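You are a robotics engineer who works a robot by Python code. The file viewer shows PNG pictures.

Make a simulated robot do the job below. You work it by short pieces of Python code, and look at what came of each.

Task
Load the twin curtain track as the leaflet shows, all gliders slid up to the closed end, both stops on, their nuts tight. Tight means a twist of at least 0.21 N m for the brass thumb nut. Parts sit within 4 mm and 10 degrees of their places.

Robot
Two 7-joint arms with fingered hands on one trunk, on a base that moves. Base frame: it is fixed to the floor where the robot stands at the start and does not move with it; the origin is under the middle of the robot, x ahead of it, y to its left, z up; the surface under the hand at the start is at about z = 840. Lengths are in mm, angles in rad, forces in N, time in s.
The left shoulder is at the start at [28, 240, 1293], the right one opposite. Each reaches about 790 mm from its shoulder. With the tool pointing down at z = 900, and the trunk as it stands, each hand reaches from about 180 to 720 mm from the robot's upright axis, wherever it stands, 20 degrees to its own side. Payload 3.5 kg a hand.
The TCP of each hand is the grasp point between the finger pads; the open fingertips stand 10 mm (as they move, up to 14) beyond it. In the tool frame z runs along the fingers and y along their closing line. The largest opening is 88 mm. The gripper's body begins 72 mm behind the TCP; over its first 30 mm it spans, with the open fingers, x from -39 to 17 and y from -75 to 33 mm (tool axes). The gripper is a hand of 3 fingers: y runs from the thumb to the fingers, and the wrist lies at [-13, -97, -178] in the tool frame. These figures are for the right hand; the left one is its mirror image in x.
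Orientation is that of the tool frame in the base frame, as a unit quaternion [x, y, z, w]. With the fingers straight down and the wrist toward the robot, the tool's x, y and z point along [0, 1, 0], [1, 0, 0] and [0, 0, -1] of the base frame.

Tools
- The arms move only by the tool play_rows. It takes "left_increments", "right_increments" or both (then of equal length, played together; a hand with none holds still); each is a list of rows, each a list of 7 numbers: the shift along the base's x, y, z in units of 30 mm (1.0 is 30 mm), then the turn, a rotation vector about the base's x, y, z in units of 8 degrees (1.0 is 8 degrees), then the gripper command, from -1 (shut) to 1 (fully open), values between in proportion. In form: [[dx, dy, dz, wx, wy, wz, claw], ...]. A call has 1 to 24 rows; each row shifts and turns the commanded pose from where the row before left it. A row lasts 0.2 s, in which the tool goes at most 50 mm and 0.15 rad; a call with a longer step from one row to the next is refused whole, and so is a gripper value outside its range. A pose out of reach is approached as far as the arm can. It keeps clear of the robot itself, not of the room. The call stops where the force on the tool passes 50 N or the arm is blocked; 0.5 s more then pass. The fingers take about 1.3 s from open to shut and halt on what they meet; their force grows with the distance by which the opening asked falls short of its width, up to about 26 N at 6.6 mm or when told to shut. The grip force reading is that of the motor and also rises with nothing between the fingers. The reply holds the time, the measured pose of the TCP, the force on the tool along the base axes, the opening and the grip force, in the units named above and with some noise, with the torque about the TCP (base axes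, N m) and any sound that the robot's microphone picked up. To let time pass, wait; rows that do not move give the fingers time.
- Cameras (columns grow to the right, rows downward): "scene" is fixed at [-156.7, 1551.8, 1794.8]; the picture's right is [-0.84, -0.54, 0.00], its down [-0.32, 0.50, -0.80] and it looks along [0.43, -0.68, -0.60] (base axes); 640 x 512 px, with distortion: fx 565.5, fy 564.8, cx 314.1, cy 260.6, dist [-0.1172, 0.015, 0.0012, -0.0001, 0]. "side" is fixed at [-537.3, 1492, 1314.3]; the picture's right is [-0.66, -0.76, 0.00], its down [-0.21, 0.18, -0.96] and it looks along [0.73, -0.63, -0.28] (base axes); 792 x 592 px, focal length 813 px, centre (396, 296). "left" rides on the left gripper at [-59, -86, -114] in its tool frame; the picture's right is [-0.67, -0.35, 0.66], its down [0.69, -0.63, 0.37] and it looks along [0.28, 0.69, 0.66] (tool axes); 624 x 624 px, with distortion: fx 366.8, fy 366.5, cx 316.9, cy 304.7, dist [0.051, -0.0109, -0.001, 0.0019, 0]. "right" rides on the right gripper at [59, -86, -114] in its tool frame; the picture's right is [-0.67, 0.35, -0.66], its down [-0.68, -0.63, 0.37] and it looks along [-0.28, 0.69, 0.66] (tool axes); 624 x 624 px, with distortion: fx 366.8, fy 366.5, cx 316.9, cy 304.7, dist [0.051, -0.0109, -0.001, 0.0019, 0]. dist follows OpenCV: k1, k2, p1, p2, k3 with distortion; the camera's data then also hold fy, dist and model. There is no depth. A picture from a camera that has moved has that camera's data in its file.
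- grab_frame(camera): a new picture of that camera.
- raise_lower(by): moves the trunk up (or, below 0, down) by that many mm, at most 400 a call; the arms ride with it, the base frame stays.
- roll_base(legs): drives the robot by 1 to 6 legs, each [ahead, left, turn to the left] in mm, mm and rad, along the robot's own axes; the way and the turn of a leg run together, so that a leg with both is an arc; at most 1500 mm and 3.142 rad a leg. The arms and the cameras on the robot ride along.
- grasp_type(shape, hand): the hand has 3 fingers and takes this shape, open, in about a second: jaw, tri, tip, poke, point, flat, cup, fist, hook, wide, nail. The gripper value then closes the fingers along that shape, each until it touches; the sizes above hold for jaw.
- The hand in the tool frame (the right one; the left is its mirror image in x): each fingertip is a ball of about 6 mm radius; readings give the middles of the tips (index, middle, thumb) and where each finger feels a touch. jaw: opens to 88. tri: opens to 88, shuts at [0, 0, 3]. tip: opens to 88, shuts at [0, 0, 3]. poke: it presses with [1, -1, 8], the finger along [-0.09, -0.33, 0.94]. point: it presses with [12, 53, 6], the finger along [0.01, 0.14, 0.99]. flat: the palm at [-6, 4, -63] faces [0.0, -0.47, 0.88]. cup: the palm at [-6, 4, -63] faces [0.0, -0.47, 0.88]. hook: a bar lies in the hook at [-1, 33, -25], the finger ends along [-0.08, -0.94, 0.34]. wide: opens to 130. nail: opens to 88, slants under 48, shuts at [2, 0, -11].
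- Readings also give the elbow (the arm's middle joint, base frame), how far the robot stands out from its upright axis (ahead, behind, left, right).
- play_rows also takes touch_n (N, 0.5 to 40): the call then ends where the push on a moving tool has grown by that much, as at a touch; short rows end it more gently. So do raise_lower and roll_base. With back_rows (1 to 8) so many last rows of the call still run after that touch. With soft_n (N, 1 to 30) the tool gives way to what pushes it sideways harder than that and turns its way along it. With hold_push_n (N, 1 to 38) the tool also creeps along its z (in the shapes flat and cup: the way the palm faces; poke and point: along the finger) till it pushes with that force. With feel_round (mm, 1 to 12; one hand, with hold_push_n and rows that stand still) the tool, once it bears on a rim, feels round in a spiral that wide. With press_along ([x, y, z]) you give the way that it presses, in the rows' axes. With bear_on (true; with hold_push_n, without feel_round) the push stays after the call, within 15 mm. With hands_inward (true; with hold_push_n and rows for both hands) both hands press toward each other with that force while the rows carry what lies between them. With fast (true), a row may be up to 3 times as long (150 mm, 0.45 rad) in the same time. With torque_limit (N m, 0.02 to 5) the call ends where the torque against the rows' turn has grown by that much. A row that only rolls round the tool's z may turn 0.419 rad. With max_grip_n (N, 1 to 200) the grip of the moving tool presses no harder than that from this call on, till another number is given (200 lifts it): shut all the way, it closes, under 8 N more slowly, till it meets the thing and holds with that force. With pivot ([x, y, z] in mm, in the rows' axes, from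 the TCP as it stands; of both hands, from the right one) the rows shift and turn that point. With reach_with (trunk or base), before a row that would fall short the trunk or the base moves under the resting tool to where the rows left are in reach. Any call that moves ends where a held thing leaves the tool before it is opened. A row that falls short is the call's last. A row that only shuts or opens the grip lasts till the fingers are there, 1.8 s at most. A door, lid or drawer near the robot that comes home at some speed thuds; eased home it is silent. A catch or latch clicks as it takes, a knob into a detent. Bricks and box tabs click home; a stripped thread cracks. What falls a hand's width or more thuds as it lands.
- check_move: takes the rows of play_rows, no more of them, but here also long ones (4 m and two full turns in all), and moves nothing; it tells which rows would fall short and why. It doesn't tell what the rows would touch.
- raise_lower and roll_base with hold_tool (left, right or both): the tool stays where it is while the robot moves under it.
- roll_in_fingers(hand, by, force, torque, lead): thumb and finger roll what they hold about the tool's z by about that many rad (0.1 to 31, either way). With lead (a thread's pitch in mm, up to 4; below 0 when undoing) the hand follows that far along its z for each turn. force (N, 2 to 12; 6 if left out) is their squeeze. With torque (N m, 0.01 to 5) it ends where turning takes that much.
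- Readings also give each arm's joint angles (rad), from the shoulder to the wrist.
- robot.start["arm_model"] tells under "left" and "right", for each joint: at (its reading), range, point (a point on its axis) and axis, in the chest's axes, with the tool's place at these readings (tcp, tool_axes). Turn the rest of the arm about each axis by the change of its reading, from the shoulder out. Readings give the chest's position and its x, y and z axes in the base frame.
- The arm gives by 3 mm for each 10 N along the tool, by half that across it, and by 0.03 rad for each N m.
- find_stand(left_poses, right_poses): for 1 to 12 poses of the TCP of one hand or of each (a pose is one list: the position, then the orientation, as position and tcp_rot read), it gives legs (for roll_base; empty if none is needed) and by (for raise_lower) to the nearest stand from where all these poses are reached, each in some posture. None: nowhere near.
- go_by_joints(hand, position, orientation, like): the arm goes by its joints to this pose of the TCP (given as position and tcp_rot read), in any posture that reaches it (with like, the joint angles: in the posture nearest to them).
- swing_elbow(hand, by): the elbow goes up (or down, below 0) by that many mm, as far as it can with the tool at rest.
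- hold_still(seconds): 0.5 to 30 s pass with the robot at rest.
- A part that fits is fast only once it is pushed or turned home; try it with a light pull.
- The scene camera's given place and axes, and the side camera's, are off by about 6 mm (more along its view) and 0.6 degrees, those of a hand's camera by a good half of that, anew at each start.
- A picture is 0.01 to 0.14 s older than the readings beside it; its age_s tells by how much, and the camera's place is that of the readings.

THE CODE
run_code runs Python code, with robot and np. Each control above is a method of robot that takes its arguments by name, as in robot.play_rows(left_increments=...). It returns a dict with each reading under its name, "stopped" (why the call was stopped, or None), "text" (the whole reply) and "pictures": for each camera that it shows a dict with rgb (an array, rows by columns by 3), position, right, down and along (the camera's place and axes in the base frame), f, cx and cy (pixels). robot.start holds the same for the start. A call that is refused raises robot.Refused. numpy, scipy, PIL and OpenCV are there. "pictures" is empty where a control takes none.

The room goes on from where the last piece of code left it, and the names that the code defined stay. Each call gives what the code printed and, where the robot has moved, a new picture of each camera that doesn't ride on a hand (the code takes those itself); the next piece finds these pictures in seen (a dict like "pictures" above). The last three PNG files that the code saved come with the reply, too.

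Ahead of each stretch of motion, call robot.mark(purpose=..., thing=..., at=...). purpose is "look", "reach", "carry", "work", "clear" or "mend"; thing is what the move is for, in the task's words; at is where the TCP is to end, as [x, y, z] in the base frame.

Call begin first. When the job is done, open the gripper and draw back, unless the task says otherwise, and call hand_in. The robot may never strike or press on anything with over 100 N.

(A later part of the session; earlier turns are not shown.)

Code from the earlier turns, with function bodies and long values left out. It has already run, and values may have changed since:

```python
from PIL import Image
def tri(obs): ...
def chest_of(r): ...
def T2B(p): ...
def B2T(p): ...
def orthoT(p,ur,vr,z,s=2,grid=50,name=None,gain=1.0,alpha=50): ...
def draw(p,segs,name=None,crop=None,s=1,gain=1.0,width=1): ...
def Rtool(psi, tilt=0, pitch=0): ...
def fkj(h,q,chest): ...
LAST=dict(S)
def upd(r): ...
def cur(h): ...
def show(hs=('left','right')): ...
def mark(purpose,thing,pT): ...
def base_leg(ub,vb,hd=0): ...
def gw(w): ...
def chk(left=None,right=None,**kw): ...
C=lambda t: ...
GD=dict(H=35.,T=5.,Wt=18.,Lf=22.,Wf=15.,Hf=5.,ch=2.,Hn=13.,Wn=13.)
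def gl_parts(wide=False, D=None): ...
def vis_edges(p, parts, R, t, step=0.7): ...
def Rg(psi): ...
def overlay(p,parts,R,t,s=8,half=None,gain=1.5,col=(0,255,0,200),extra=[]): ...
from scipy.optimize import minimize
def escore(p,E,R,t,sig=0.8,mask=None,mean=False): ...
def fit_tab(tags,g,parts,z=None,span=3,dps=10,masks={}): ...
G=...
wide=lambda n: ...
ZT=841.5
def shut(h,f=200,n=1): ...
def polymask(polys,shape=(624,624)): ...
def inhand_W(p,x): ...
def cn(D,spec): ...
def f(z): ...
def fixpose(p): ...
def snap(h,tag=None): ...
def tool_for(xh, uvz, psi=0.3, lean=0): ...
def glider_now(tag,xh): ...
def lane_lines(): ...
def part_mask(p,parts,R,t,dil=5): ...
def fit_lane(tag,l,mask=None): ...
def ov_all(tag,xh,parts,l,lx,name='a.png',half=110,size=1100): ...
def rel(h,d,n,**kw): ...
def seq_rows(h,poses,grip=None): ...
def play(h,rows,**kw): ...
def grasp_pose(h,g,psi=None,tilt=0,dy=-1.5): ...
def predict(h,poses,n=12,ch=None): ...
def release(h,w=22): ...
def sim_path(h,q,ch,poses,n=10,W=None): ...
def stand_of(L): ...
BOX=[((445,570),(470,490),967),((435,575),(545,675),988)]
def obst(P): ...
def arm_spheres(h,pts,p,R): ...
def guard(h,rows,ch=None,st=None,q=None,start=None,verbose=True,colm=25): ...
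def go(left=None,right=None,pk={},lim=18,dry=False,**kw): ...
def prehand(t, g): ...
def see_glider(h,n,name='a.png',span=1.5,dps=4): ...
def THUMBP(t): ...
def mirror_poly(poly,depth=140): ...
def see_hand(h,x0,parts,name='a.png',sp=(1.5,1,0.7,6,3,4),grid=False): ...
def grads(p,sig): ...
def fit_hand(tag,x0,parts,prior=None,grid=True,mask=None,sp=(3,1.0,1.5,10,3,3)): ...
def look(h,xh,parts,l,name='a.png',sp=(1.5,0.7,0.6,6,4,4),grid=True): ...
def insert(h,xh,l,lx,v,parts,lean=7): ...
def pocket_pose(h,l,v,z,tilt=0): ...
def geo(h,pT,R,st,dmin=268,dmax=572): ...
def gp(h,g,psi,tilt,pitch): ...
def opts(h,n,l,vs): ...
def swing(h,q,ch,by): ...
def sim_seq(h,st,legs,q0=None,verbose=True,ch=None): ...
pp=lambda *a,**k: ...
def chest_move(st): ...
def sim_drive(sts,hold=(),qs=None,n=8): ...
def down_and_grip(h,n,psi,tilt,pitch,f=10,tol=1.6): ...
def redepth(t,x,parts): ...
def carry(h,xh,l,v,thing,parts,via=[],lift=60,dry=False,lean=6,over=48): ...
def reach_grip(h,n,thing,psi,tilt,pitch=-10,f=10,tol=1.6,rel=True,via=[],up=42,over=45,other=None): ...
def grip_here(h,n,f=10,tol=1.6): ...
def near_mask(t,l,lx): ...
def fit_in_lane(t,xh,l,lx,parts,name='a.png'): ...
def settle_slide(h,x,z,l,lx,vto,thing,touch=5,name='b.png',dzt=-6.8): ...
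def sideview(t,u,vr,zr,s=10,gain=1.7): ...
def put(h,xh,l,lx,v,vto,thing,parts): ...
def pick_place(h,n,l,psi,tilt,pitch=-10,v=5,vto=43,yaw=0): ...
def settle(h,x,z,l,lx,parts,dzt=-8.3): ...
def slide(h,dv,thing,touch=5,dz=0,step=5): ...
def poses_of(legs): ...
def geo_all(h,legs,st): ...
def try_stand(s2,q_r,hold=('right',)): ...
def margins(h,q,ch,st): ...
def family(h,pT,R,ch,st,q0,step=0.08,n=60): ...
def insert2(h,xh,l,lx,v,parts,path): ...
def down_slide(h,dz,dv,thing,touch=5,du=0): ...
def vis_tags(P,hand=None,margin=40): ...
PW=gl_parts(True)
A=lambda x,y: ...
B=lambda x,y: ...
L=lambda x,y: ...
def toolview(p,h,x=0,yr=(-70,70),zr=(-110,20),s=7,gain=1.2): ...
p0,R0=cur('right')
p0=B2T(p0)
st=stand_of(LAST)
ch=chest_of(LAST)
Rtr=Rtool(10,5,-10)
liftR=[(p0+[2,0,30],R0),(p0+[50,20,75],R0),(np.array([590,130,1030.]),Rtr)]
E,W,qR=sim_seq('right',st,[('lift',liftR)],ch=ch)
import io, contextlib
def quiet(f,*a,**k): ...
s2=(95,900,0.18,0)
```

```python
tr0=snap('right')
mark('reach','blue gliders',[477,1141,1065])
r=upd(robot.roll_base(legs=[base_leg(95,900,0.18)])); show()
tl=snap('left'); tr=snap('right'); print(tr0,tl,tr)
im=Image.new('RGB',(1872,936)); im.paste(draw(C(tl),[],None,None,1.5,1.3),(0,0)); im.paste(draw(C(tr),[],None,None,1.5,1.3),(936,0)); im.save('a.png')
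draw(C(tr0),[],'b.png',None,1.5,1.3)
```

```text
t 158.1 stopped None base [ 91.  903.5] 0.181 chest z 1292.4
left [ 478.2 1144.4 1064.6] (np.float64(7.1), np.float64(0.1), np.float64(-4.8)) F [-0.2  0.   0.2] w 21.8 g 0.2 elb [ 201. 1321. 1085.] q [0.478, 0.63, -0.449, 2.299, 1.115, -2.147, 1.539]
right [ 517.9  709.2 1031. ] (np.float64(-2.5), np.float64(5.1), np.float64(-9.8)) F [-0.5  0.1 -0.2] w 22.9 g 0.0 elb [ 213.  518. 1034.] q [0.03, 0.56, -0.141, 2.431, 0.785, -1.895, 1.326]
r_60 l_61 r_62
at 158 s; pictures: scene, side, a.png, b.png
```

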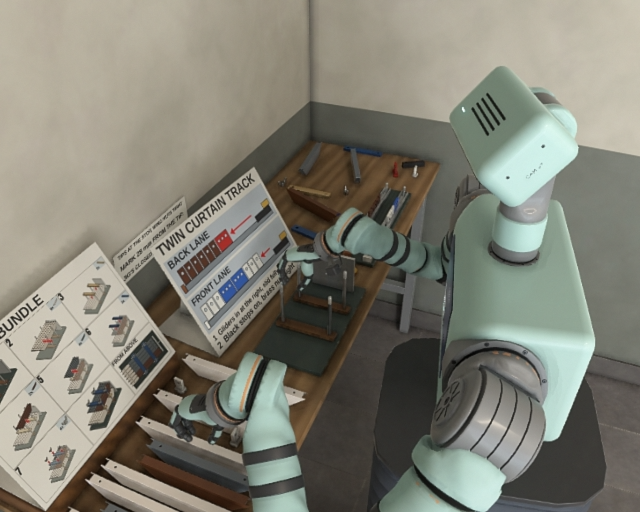

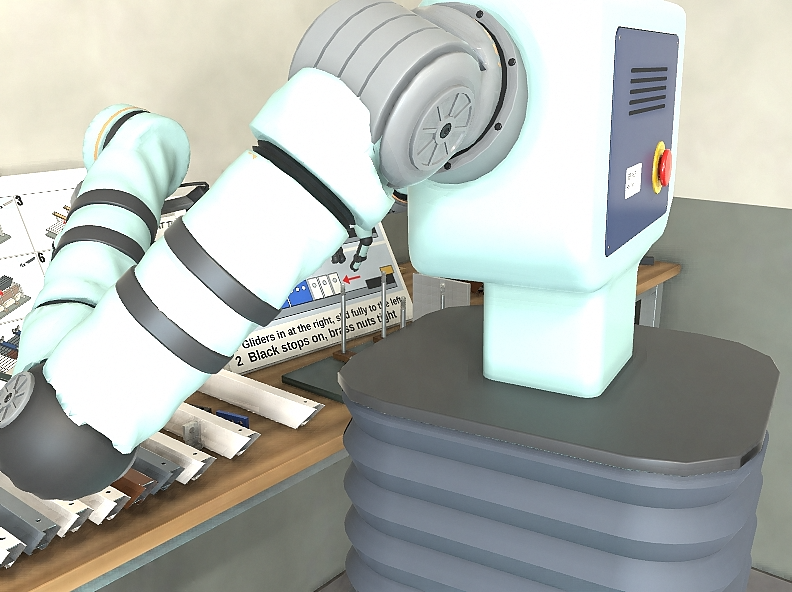

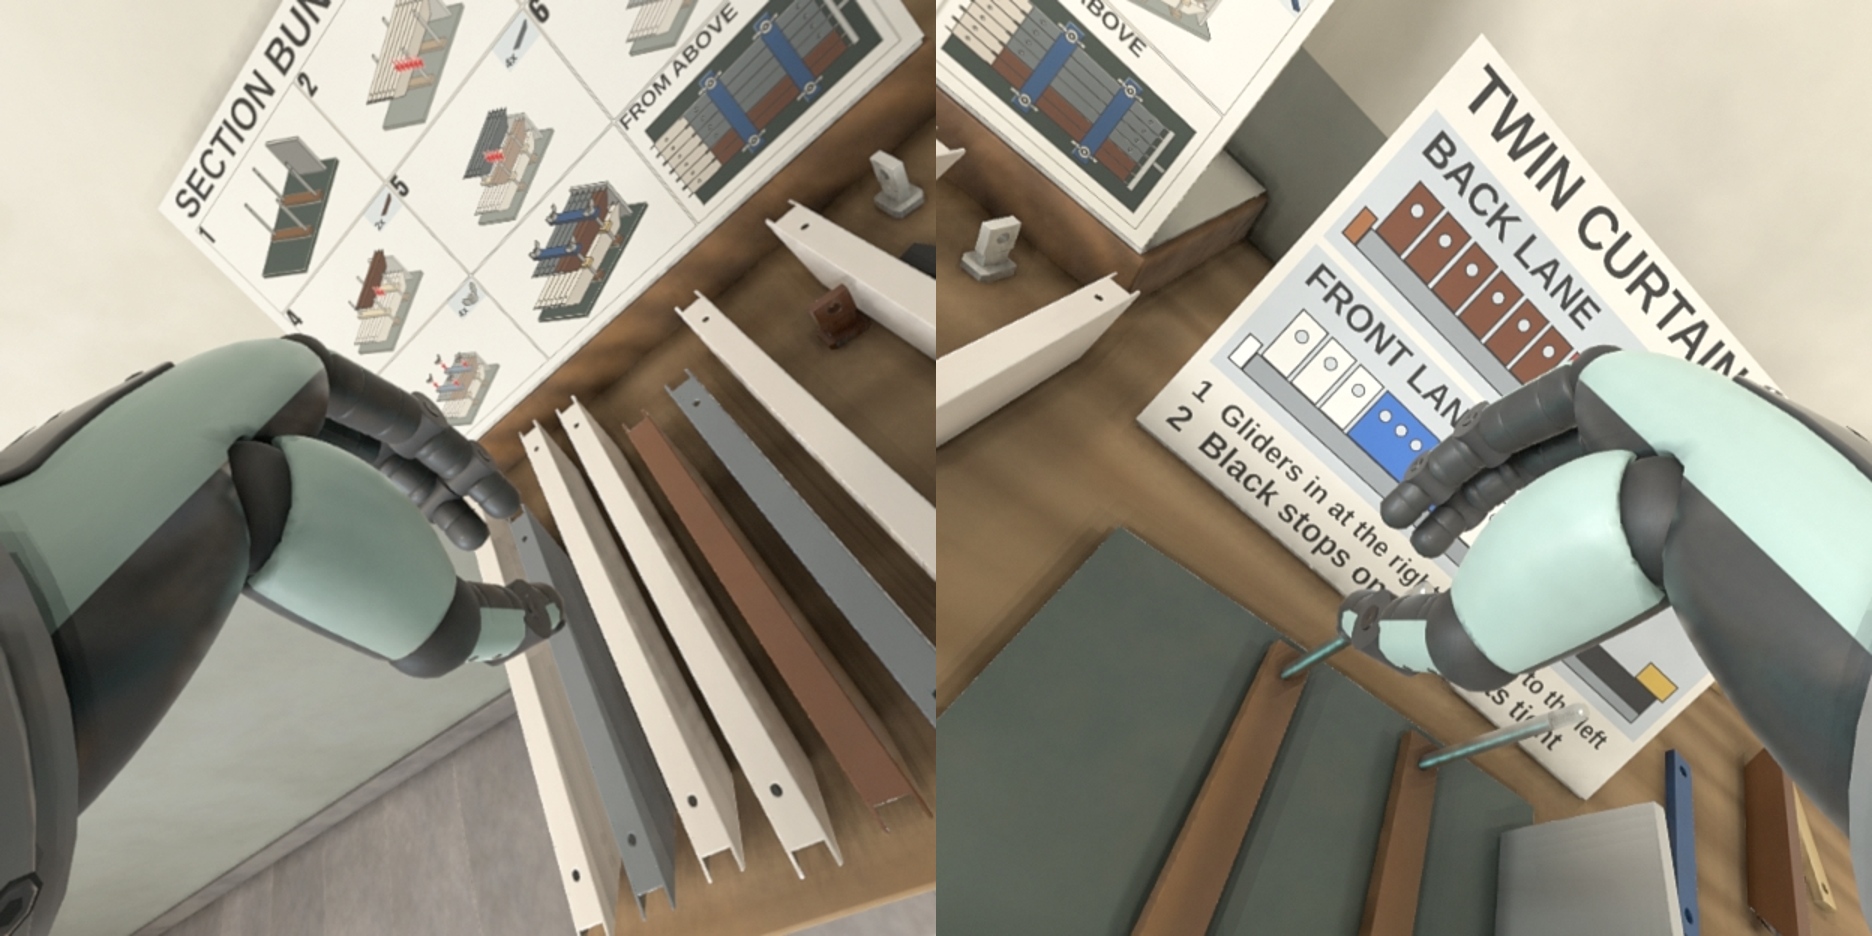

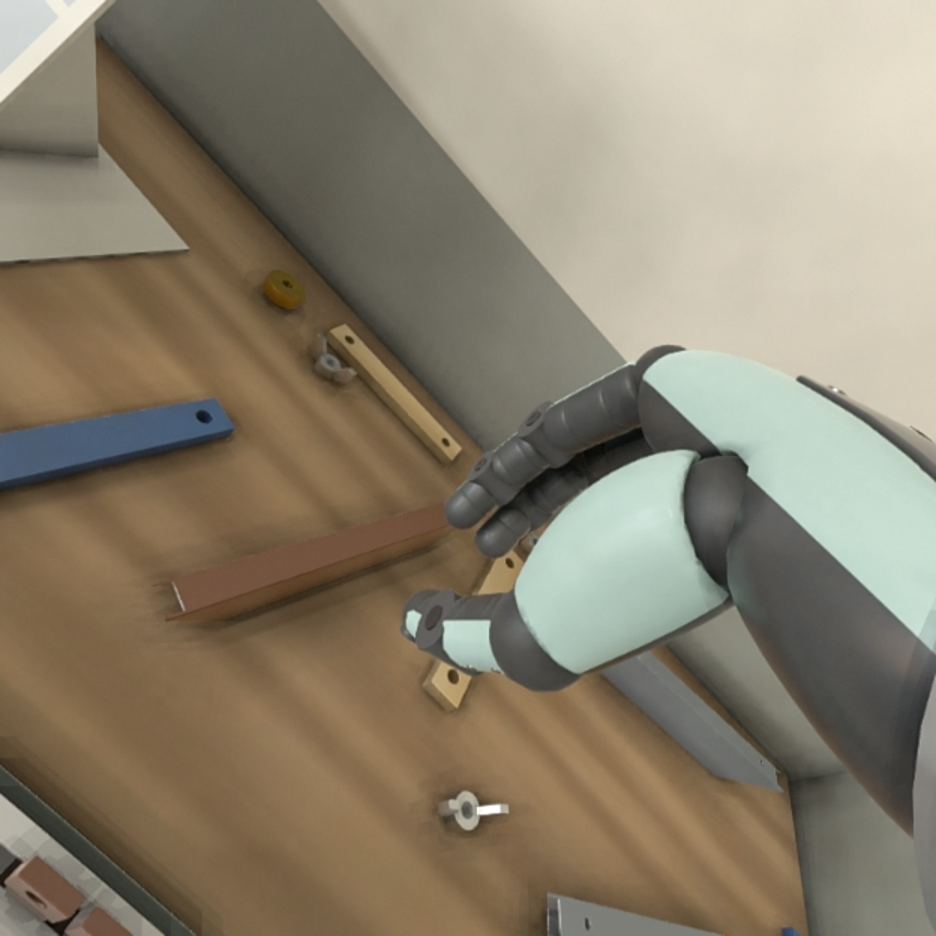

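```python
P1=gl_parts()
G['B6'],s=fit_tab([tl],G['B6'],P1,span=6,dps=15); print(G['B6'],s)
G['W5'],s=fit_tab([tl,tr],G['W5'],P1,span=6,dps=15); print(G['W5'],s)
im=Image.new('RGB',(1500,500))
for i,(k,n) in enumerate(((tl,'B6'),(tl,'W5'),(tr,'W5'))): im.paste(overlay(C(k),P1,Rg(G[n][2]),T2B([*G[n][:2],ZT]),500,half=40),(500*i,0))
im.save('b.png')
p,R=gp('left',G['Bl2'],-76.5,0,0)
mark('reach','blue gliders',p+[0,0,45])
r=go(left=[(p+[-5,30,110],R,gw(16)),(p+[0,0,45],R)],pk=dict(blend=18))
t=snap('left'); draw(C(t),[],'a.png',None,1.8,1.3)
```

```text
[ 635.53132248 1003.23720143   15.47753603] 3.879211544315552
[691.89276343 930.37155155 -96.3260051 ] 8.736570090516908
 guard left err 0.3 {} elb [ 263. 1223. 1070.] q [ 0.65  0.3  -0.78  1.53  1.43 -1.41 -0.22]
>> ["left joints allow a turn about the tool's z of: [3.84, -1.396]", 'stops so far: 1']
t 161.9 stopped None base [ 91.  903.4] 0.181 chest z 1292.7
left [494.9 943.2 914.9] (np.float64(-76.5), np.float64(-0.3), np.float64(0.3)) F [ 0.2 -0.1 -0.4] w 17.1 g 0.1 elb [ 263. 1222. 1070.] q [0.658, 0.304, -0.785, 1.539, 1.436, -1.422, -0.208]
at 162 s; pictures: scene, side, b.png, a.png
```

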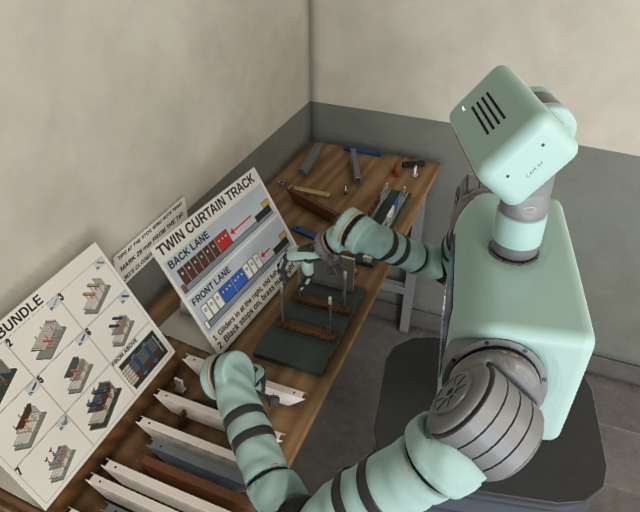

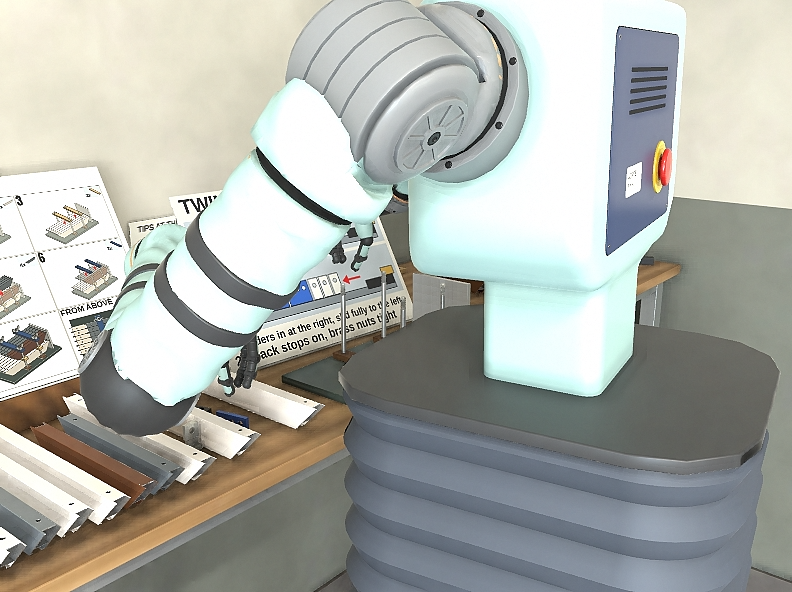

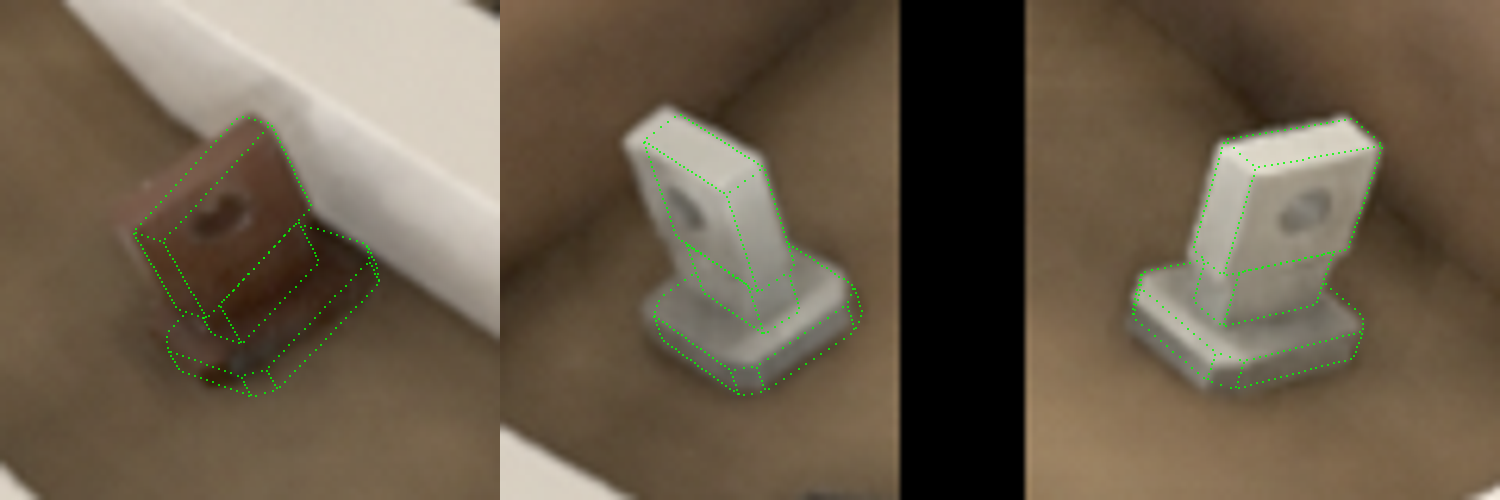

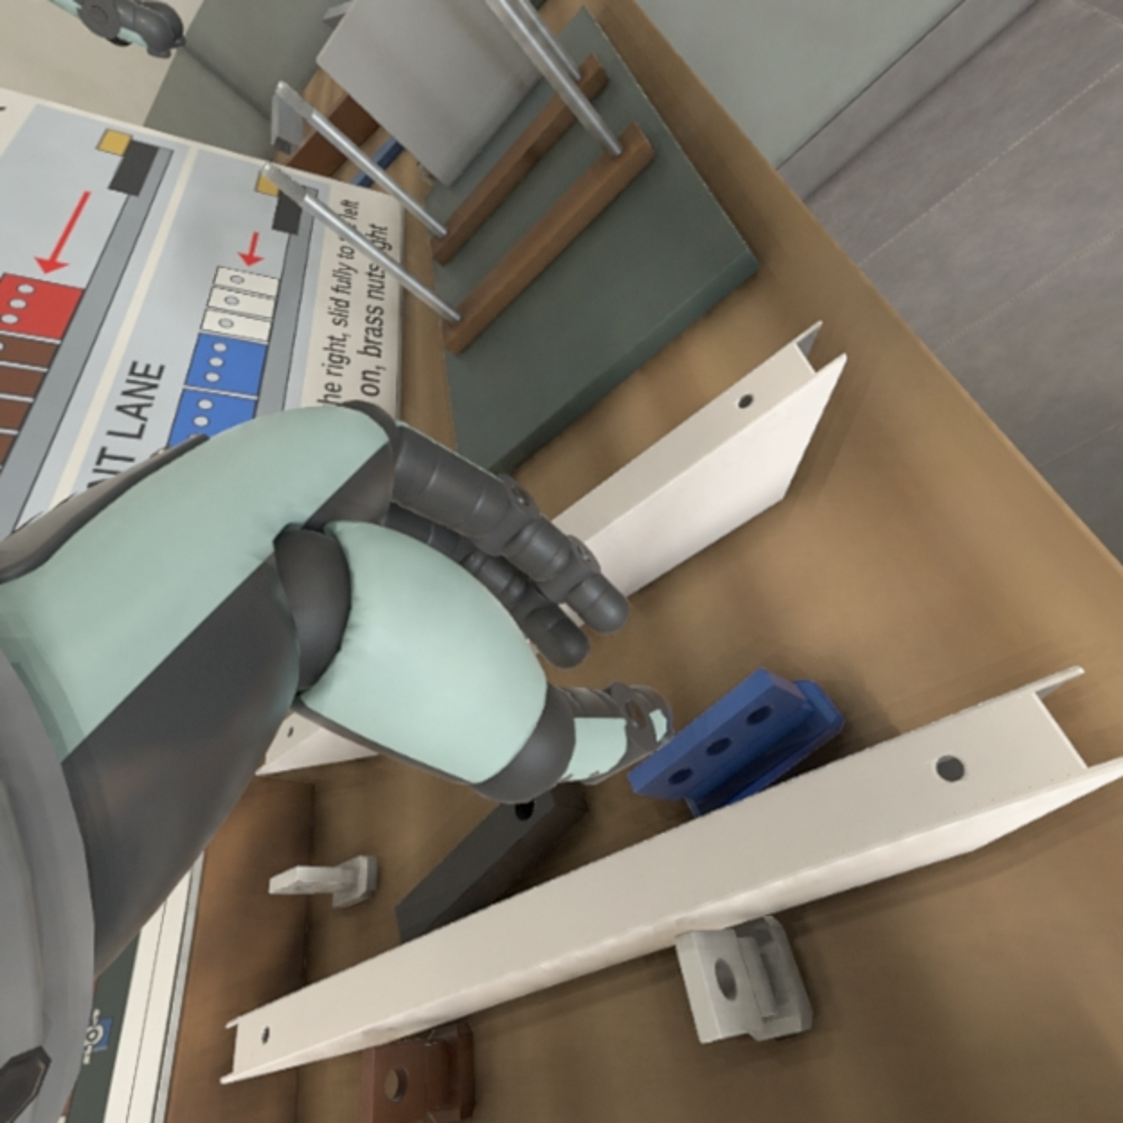

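```python
t63=t; p3=C(t63); p1=C('l_61'); H18=lambda x,y:((x+.5)/1.8-.5,(y+.5)/1.8-.5); H15=lambda x,y:((x+.5)/1.5-.5,(y+.5)/1.5-.5)
X,e=tri([(p3,H18(265,1035)),(p1,H15(804,226))]); print('far hole bar2',B2T(X).round(1),e)
X,e=tri([(p3,H18(950,768)),(C('l_59'),L(273,783))]); print('near hole bar2',B2T(X).round(1),e)
X,e=tri([(p3,H18(745,401)),(C('l_59'),L(542,716))]); print('near hole bar1',B2T(X).round(1),e)
X,e=tri([(p3,H18(290,733)),(C('r_62'),H15(1098-936,297))]); print('far hole bar1',B2T(X).round(1),e)
for n,pp_ in (('Bl2',PW),('W6',P1),('B6',P1),('W5',P1)):
    g,s=fit_tab([t63],G[n],pp_,span=5,dps=10); print(n,g.round(1),round(s,2)); G[n]=g
im=Image.new('RGB',(1200,1200))
for i,n in enumerate(('Bl2','W6','B6','W5')): im.paste(overlay(p3,gl_parts(wide(n)),Rg(G[n][2]),T2B([*G[n][:2],ZT]),600,half=75 if i<3 else 45),(600*(i%2),600*(i//2)))
im.save('b.png')
orthoT(p3,(410,740),(900,1040),882,s=3.5,grid=10,name='a.png',gain=1.2)
```

```text
far hole bar2 [691.2 980.5 880.3] [0.1, 0.1]
near hole bar2 [445.6 979.9 881.8] [0.2, 0.2]
near hole bar1 [446.  869.3 881.7] [0.1, 0.1]
far hole bar1 [687.8 870.6 881.3] [1.0, 1.0]
Bl2 [496.3 950.5 -77.7] 6.29
W6 [ 5.162e+02  1.002e+03 -3.000e-01] 6.26
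B6 [ 633.8 1002.3   28.5] 4.2
W5 [693.8 929.9 -90. ] 5.1
at 162 s; pictures: b.png, a.png
```

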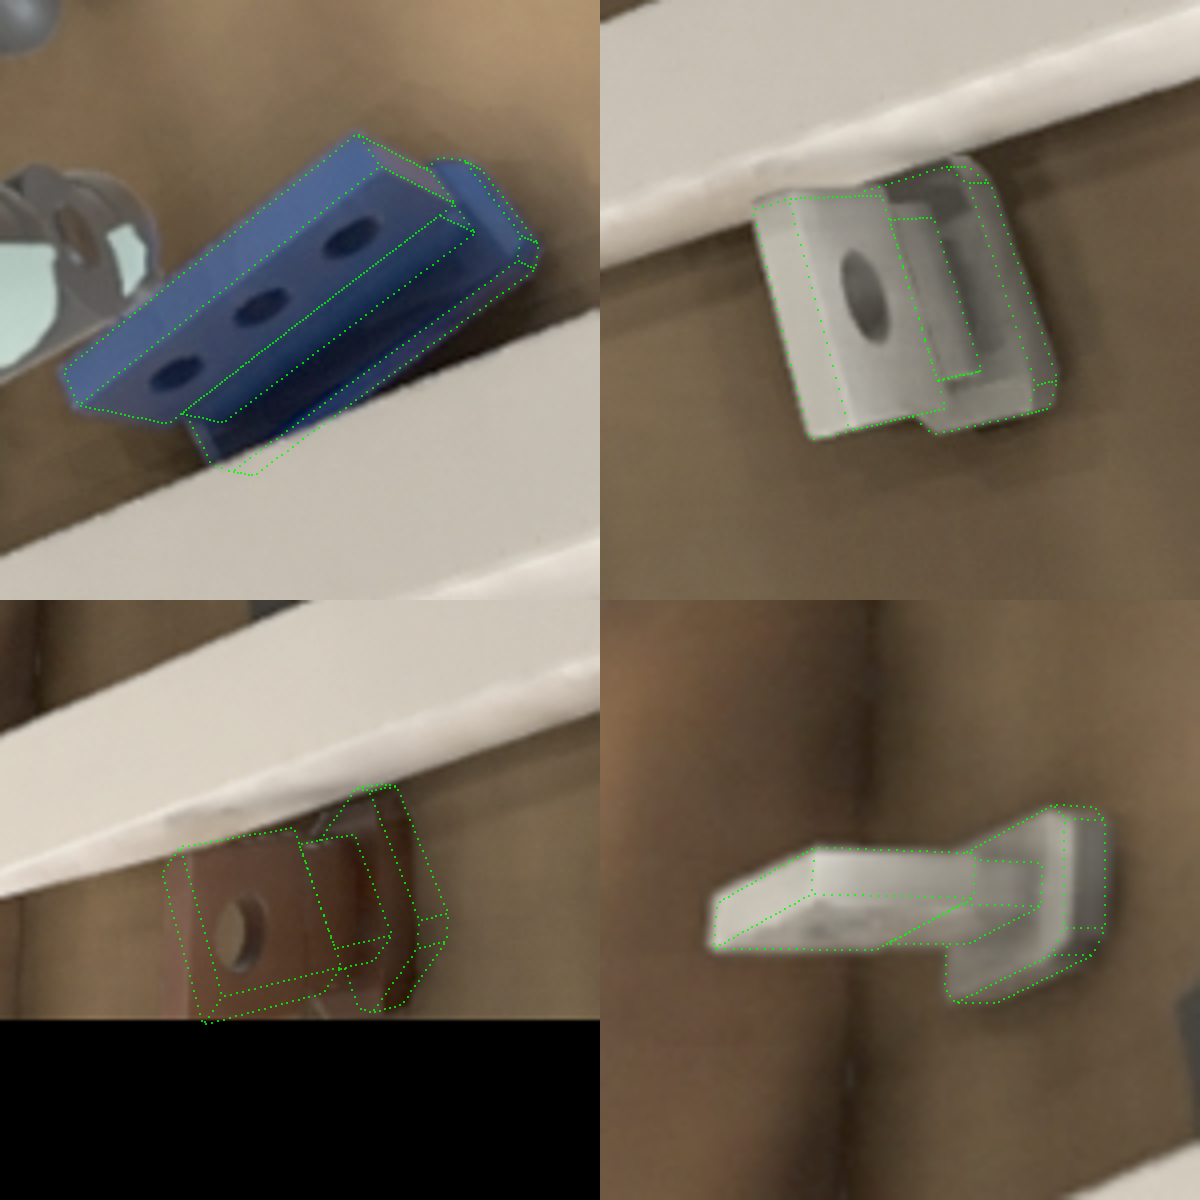

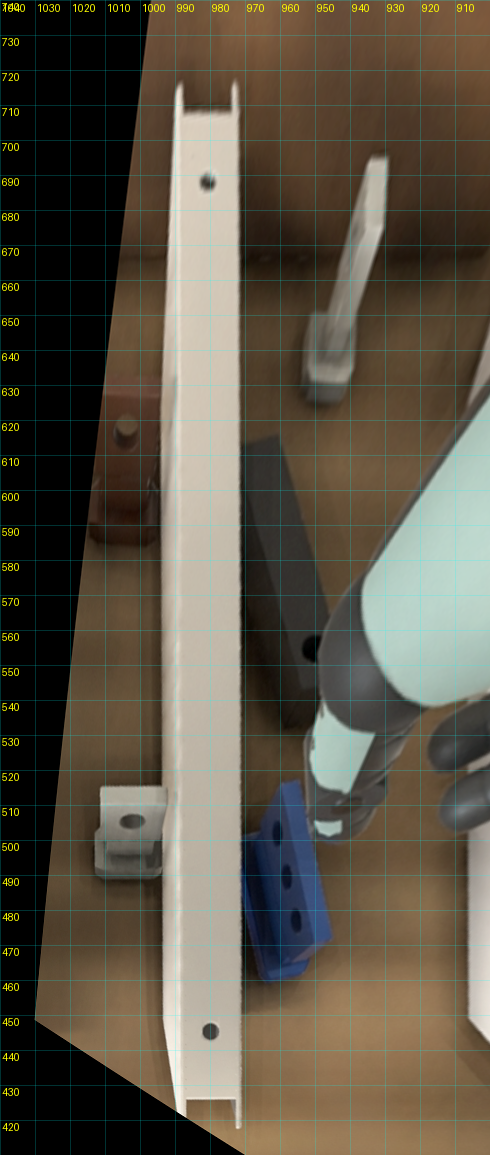

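```python
def gp2(h,g,psi,tilt,pitch,x):
    R=Rtool(psi,tilt,pitch); return B2T(T2B([g[0],g[1],ZT+GD['H']-9])-R@np.array(x,float)),R
p,R=gp2('left',G['Bl2'],-77.7,0,3,[7.5,-1.2,4]); print(p)
mark('reach','blue gliders',p)
r=go(left=[(p+[0,0,24],R,gw(12))],pk=dict(blend=0))
t=snap('left'); g,s=fit_tab([t],G['Bl2'],PW,span=1.5,dps=3,masks={t:polymask([THUMBP(t)])}); print(g.round(1),s,prehand(t,g).round(1),LAST['left_fingertips'])
overlay(C(t),PW,Rg(g[2]),T2B([g[0],g[1],ZT]),900,half=100).save('a.png')
```

```text
[489.24414538 947.54647286 871.79855543]
 guard left err 0.1 {'bench': 88} elb [ 261. 1218. 1069.] q [ 0.65  0.29 -0.81  1.49  1.41 -1.42 -0.25]
>> ["left joints allow a turn about the tool's z of: [1.745, -1.396]", 'stops so far: 1']
t 162.6 stopped None base [ 91.  903.4] 0.181 chest z 1292.7
left [491.3 947.4 894.9] (np.float64(-77.5), np.float64(0.2), np.float64(2.8)) F [0.2 0.4 0.1] w 15.9 g 5.8 elb [ 259. 1220. 1067.] q [0.649, 0.297, -0.812, 1.504, 1.408, -1.417, -0.237]
[495.7 951.3 -81.3] 5.392402613051166 [ 6.1  0.5 27.5 -2.8 -0.1  3.8] [[-4.8, 12.2, 3.9], [8.8, 12.6, 3.1], [-0.8, -9.7, 0.5]]
at 163 s; pictures: scene, side, a.png
```

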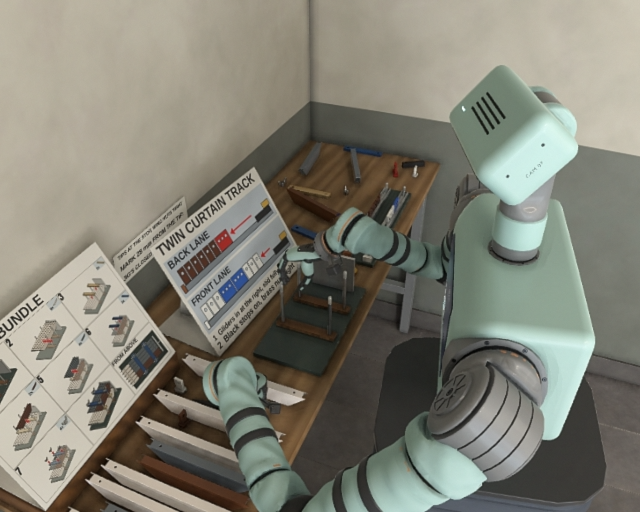

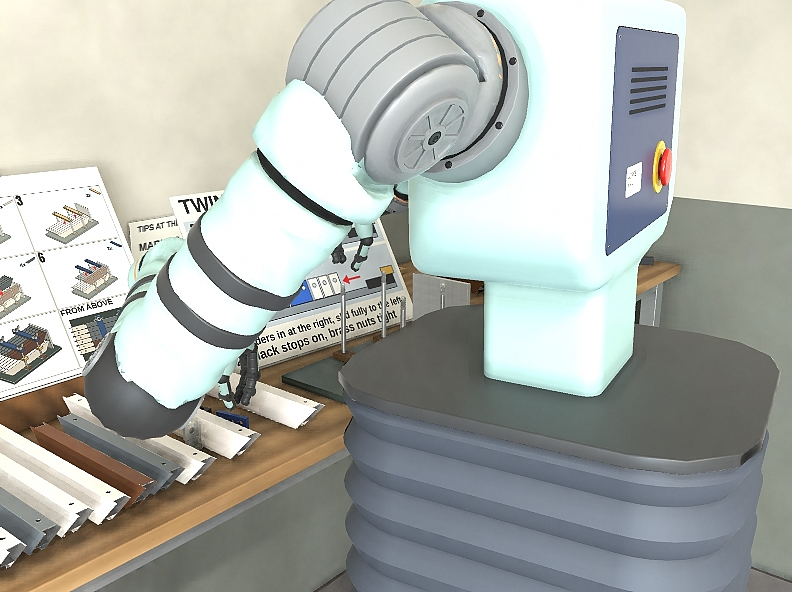

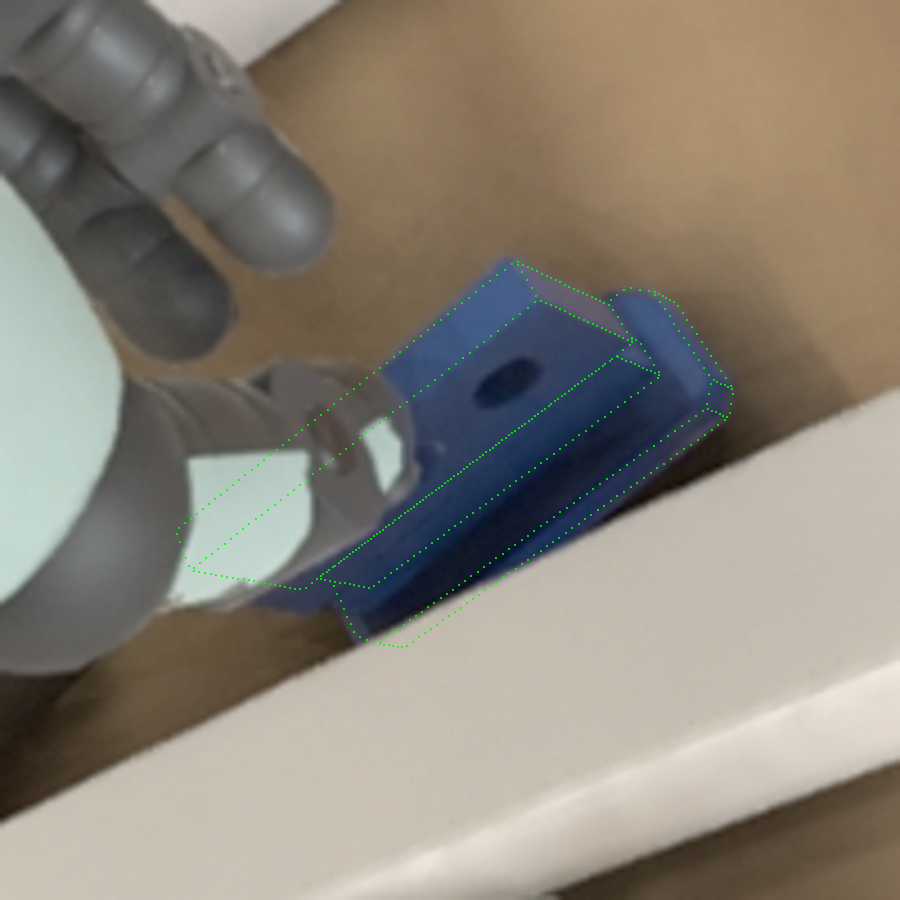

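```python
g0=G['Bl2']; pp_=C(t); m=polymask([THUMBP(t)])
E=vis_edges(pp_,PW,Rg(g0[2]),T2B([g0[0],g0[1],ZT]))
f=lambda d,sig=0.8:-escore(pp_,E,Rg(g0[2]+d[2]),T2B([g0[0]+d[0],g0[1]+d[1],ZT]),sig,m)
o=minimize(f,[0,0,0],method='Nelder-Mead',options=dict(initial_simplex=np.vstack([[0,0,0],np.diag([.4,.4,.5])]))); g=g0+o.x; print(g.round(1),o.fun,prehand(t,g).round(1))
overlay(C(t),PW,Rg(g[2]),T2B([g[0],g[1],ZT]),900,half=100,extra=[(T2B([[u,971.5,881.5] for u in (440,480,520,560)]),(255,0,0,255)),(T2B([[u,989,881.5] for u in (440,480,520,560)]),(255,0,0,255))]).save('a.png')
```

```text
[495.7 952.2 -78.2] -5.360391192342528 [ 6.3 -0.3 27.5 -2.8 -0.2  0.6]
at 163 s; pictures: a.png
```

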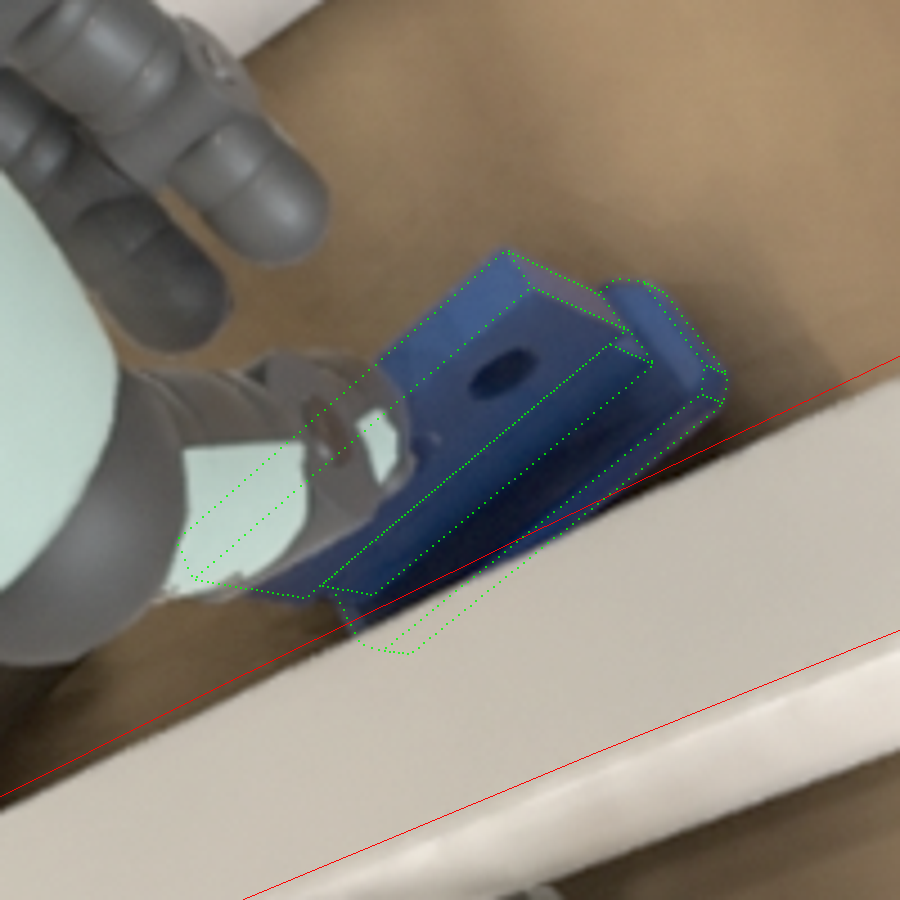

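```python
G['Bl2']=g; xp=prehand(t,g); p0,R0=cur('left'); pt=B2T(p0+R0@(xp[:3]-[7.5,-0.6,4]))
r=play('left',seq_rows('left',[(B2T(p0)+(pt-B2T(p0))*s,R0) for s in (0.2,0.4,0.6,0.8,1.0)]),touch_n=2.5)
t=snap('left'); print(prehand(t,g).round(1),LAST['left_fingertips'],LAST.get('left_touch'))
overlay(C(t),PW,Rg(g[2]),T2B([g[0],g[1],ZT]),900,half=100,extra=[(T2B([[u,973,881.5] for u in (440,480,520,560)]),(255,0,0,255))]).save('a.png')
```

```text
>> ['stops so far: 1']
t 163.9 stopped None base [ 91.  903.4] 0.181 chest z 1292.7
left [489.8 948.4 873.4] (np.float64(-77.5), np.float64(0.2), np.float64(2.8)) F [-0.  -0.2  0.9] w 10.9 g 0.0 elb [ 255. 1218. 1060.] q [0.625, 0.279, -0.82, 1.445, 1.379, -1.363, -0.307]
[ 7.4 -2.5  4.9 -2.8 -0.1  0.6] [[-5.0, 12.2, 4.1], [8.9, 11.9, 2.8], [-0.8, -12.4, 2.0]] [None, None, [1.1, -23.3, -6.2]]
at 164 s; pictures: scene, side, a.png
```

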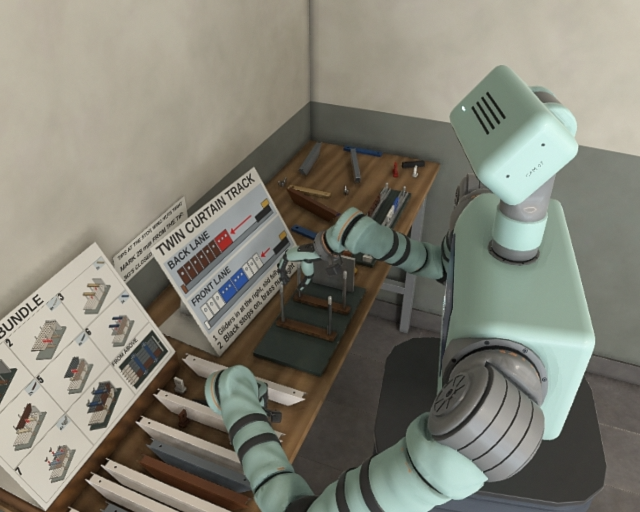

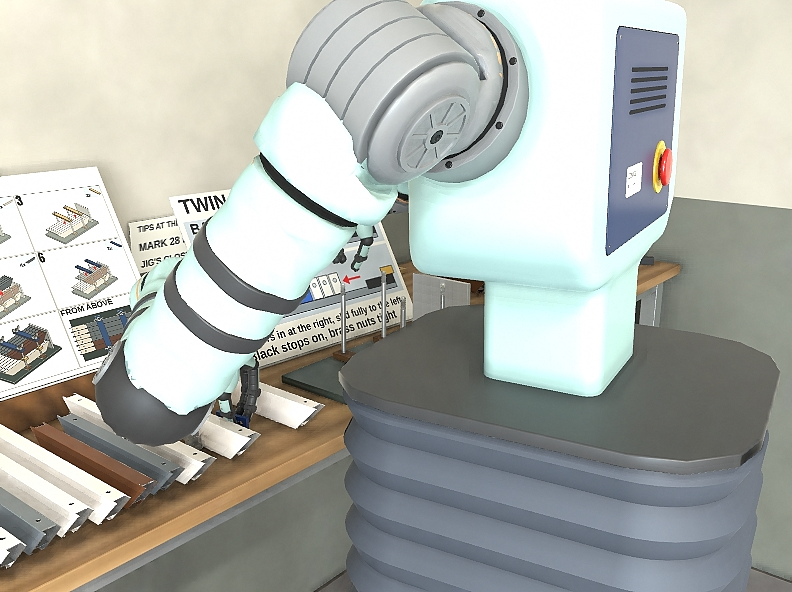

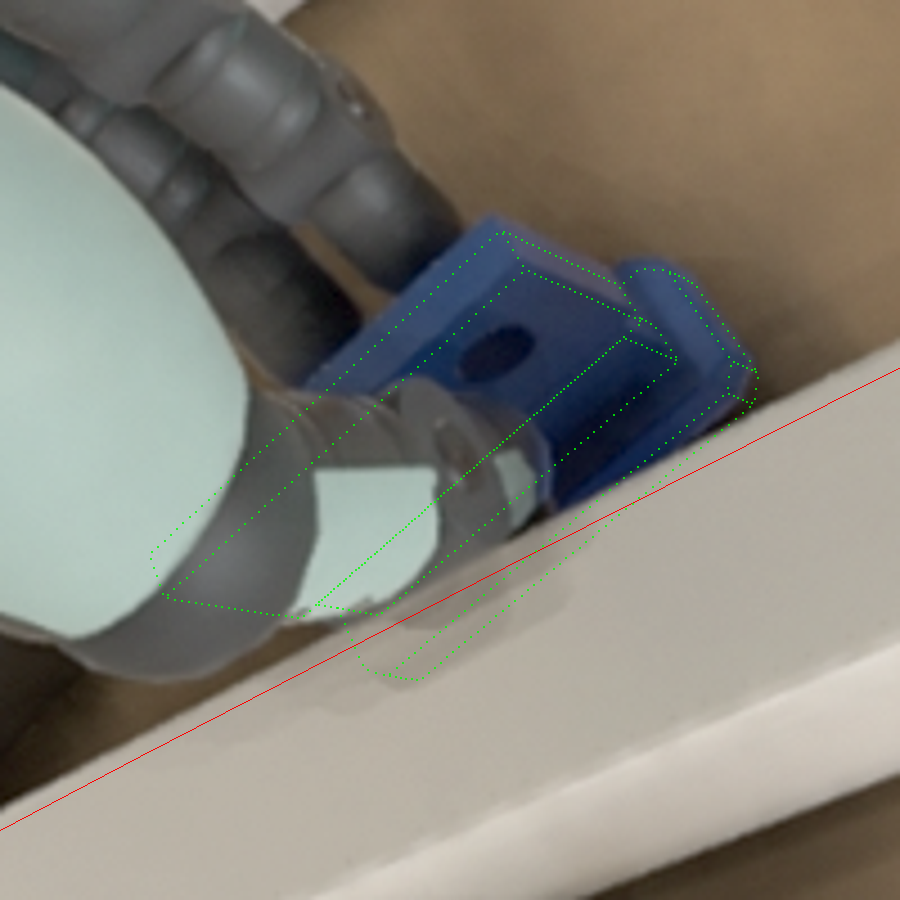

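```python
g,s=fit_tab([t],G['Bl2']+[0,-1.5,0],PW,span=0,masks={t:polymask([THUMBP(t)])}); xp=prehand(t,g); print(g.round(1),xp.round(1))
shut('left',10); x0=xp.copy(); x0[1]=-3.; x0[3]=3
t,XL=see_hand('left',x0,PW,None,sp=(2,0.6,1.5,8,4,5),grid=True)
overlay(C(t),PW,*inhand_W(C(t),XL),900,half=100).save('a.png')
```

```text
[495.9 949.2 -82.3] [ 6.9  0.5  4.7 -2.8 -0.   4.7]
['left_fingertips: [[-5.6, 4.9, 3.2], [9.6, 6.3, 2.6], [0.0, -7.6, 2.0]]', "left joints allow a turn about the tool's z of: [1.396, -1.396]", 'stops so far: 1']
t 164.8 stopped None base [ 91.  903.4] 0.181 chest z 1292.6
left [488.4 948.6 871.1] (np.float64(-77.5), np.float64(0.2), np.float64(2.8)) F [ 1.2 -0.3 -0.3] w 2.3 g 9.8 elb [ 256. 1216. 1063.] q [0.623, 0.279, -0.82, 1.445, 1.377, -1.363, -0.309]
l_66 inhand [  8.5  -3.9   3.5 -16.4  -3.   12.7] 5.02 (array([496.16, 948.76, 843.64]), {'psi': -90.0, 'lean': 1.7, 'roll': 13.9}) tips [[-5.6, 4.9, 3.2], [9.6, 6.3, 2.6], [0.0, -7.6, 2.0]] touch [[-3.7, 2.8, 1.9], [10.5, 2.6, 1.9], [0.2, -3.0, 2.1]]
at 165 s; pictures: scene, side, a.png
```

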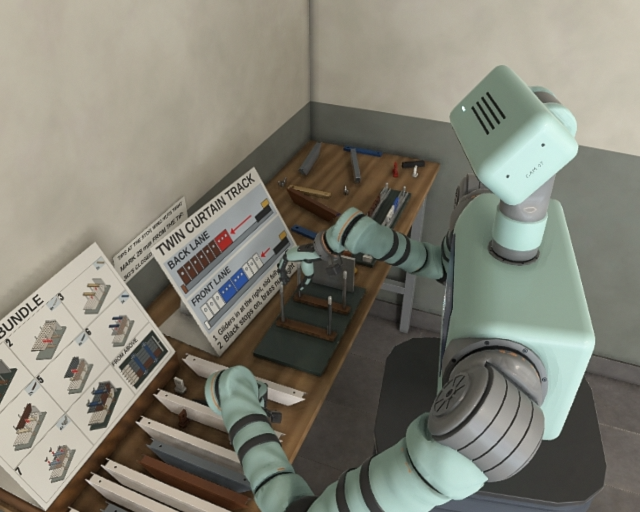

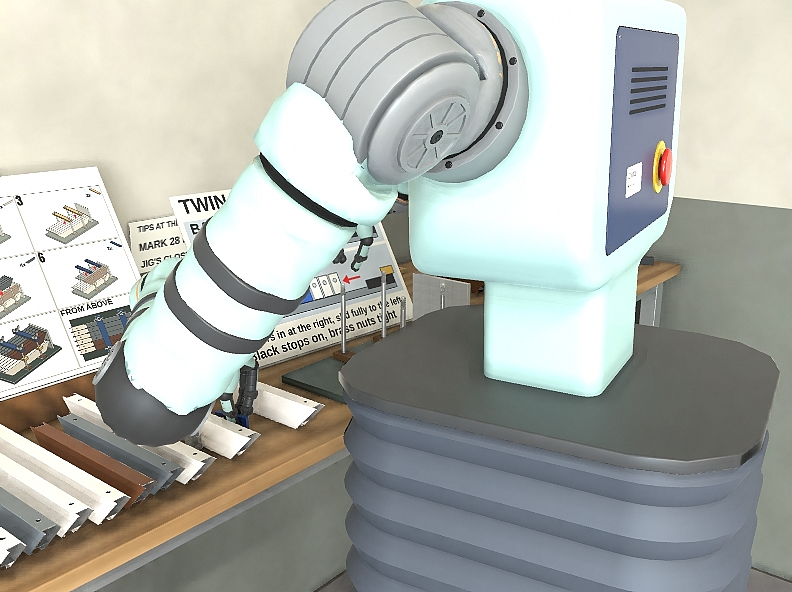

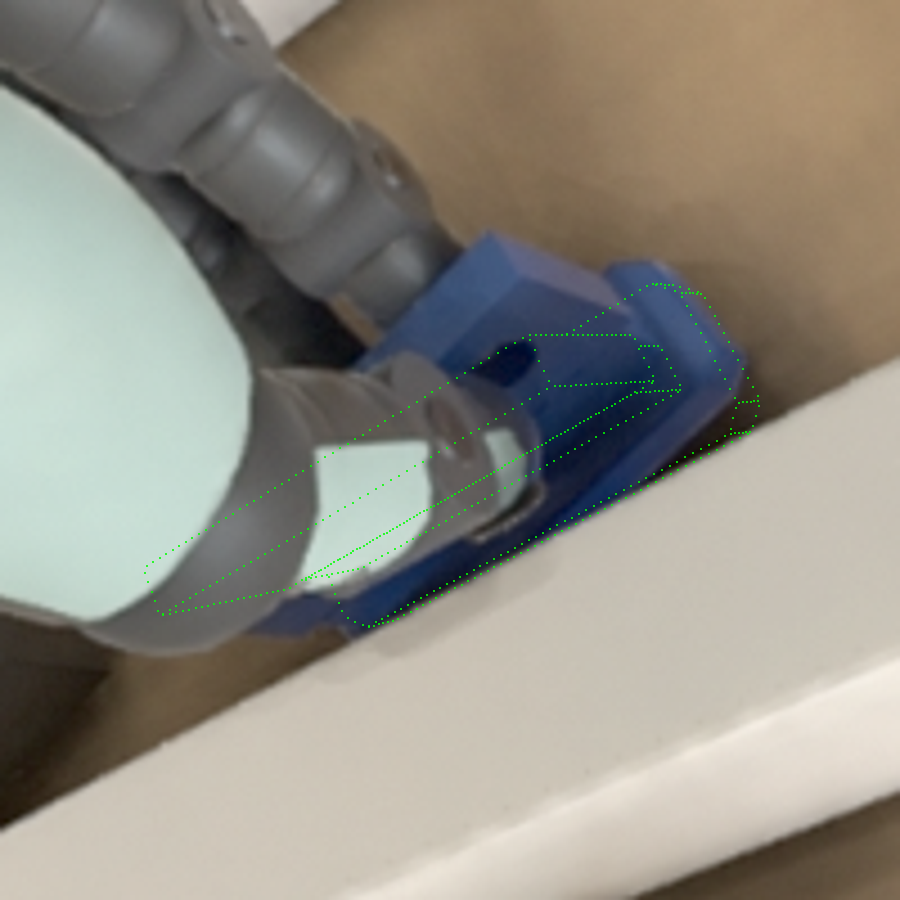

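```python
pl0=B2T(cur('left')[0]); G['B6']=np.array([635,1003,5.])
p,R=gp2('right',G['B6'],10,-12,-10,[-3.2,-1.5,4])
wl=[(pl0+[0,-3,30],None),(pl0+[0,-3,85],None),(np.array([450,1230,1045.]),Rtool(0,0,0))]
wr=[(np.array([530,760,1031.]),None),(p+[-20,-70,125],R,gw(18)),(p+[0,0,42],R)]
go(left=wl,right=wr,pk=dict(blend=14),dry=True); chk(left=wl,right=wr)
```

```text
guard left err 0.3 {'bench': 81} elb [ 123. 1389. 1133.] q [ 0.3   0.97 -0.28  2.24  1.25 -1.69  1.14]
 guard right err 0.2 {'jig': 59, 'bench': 79, 'col': 73} elb [ 372.  753. 1093.] q [ 0.83  0.03 -0.87  1.11  0.28 -1.51  1.44]
 arms apart 75
 rows 15
check 15 every row is in reach
left fingertips at the last pose, as now bent (base frame): [[238.0, 1284.0, 1042.0], [237.0, 1298.0, 1042.0], [225.0, 1287.0, 1043.0]]
right fingertips at the last pose, as now bent (base frame): [[468.0, 1112.0, 914.0], [472.0, 1099.0, 917.0], [437.0, 1096.0, 910.0]]
at 165 s; pictures: scene, side
```

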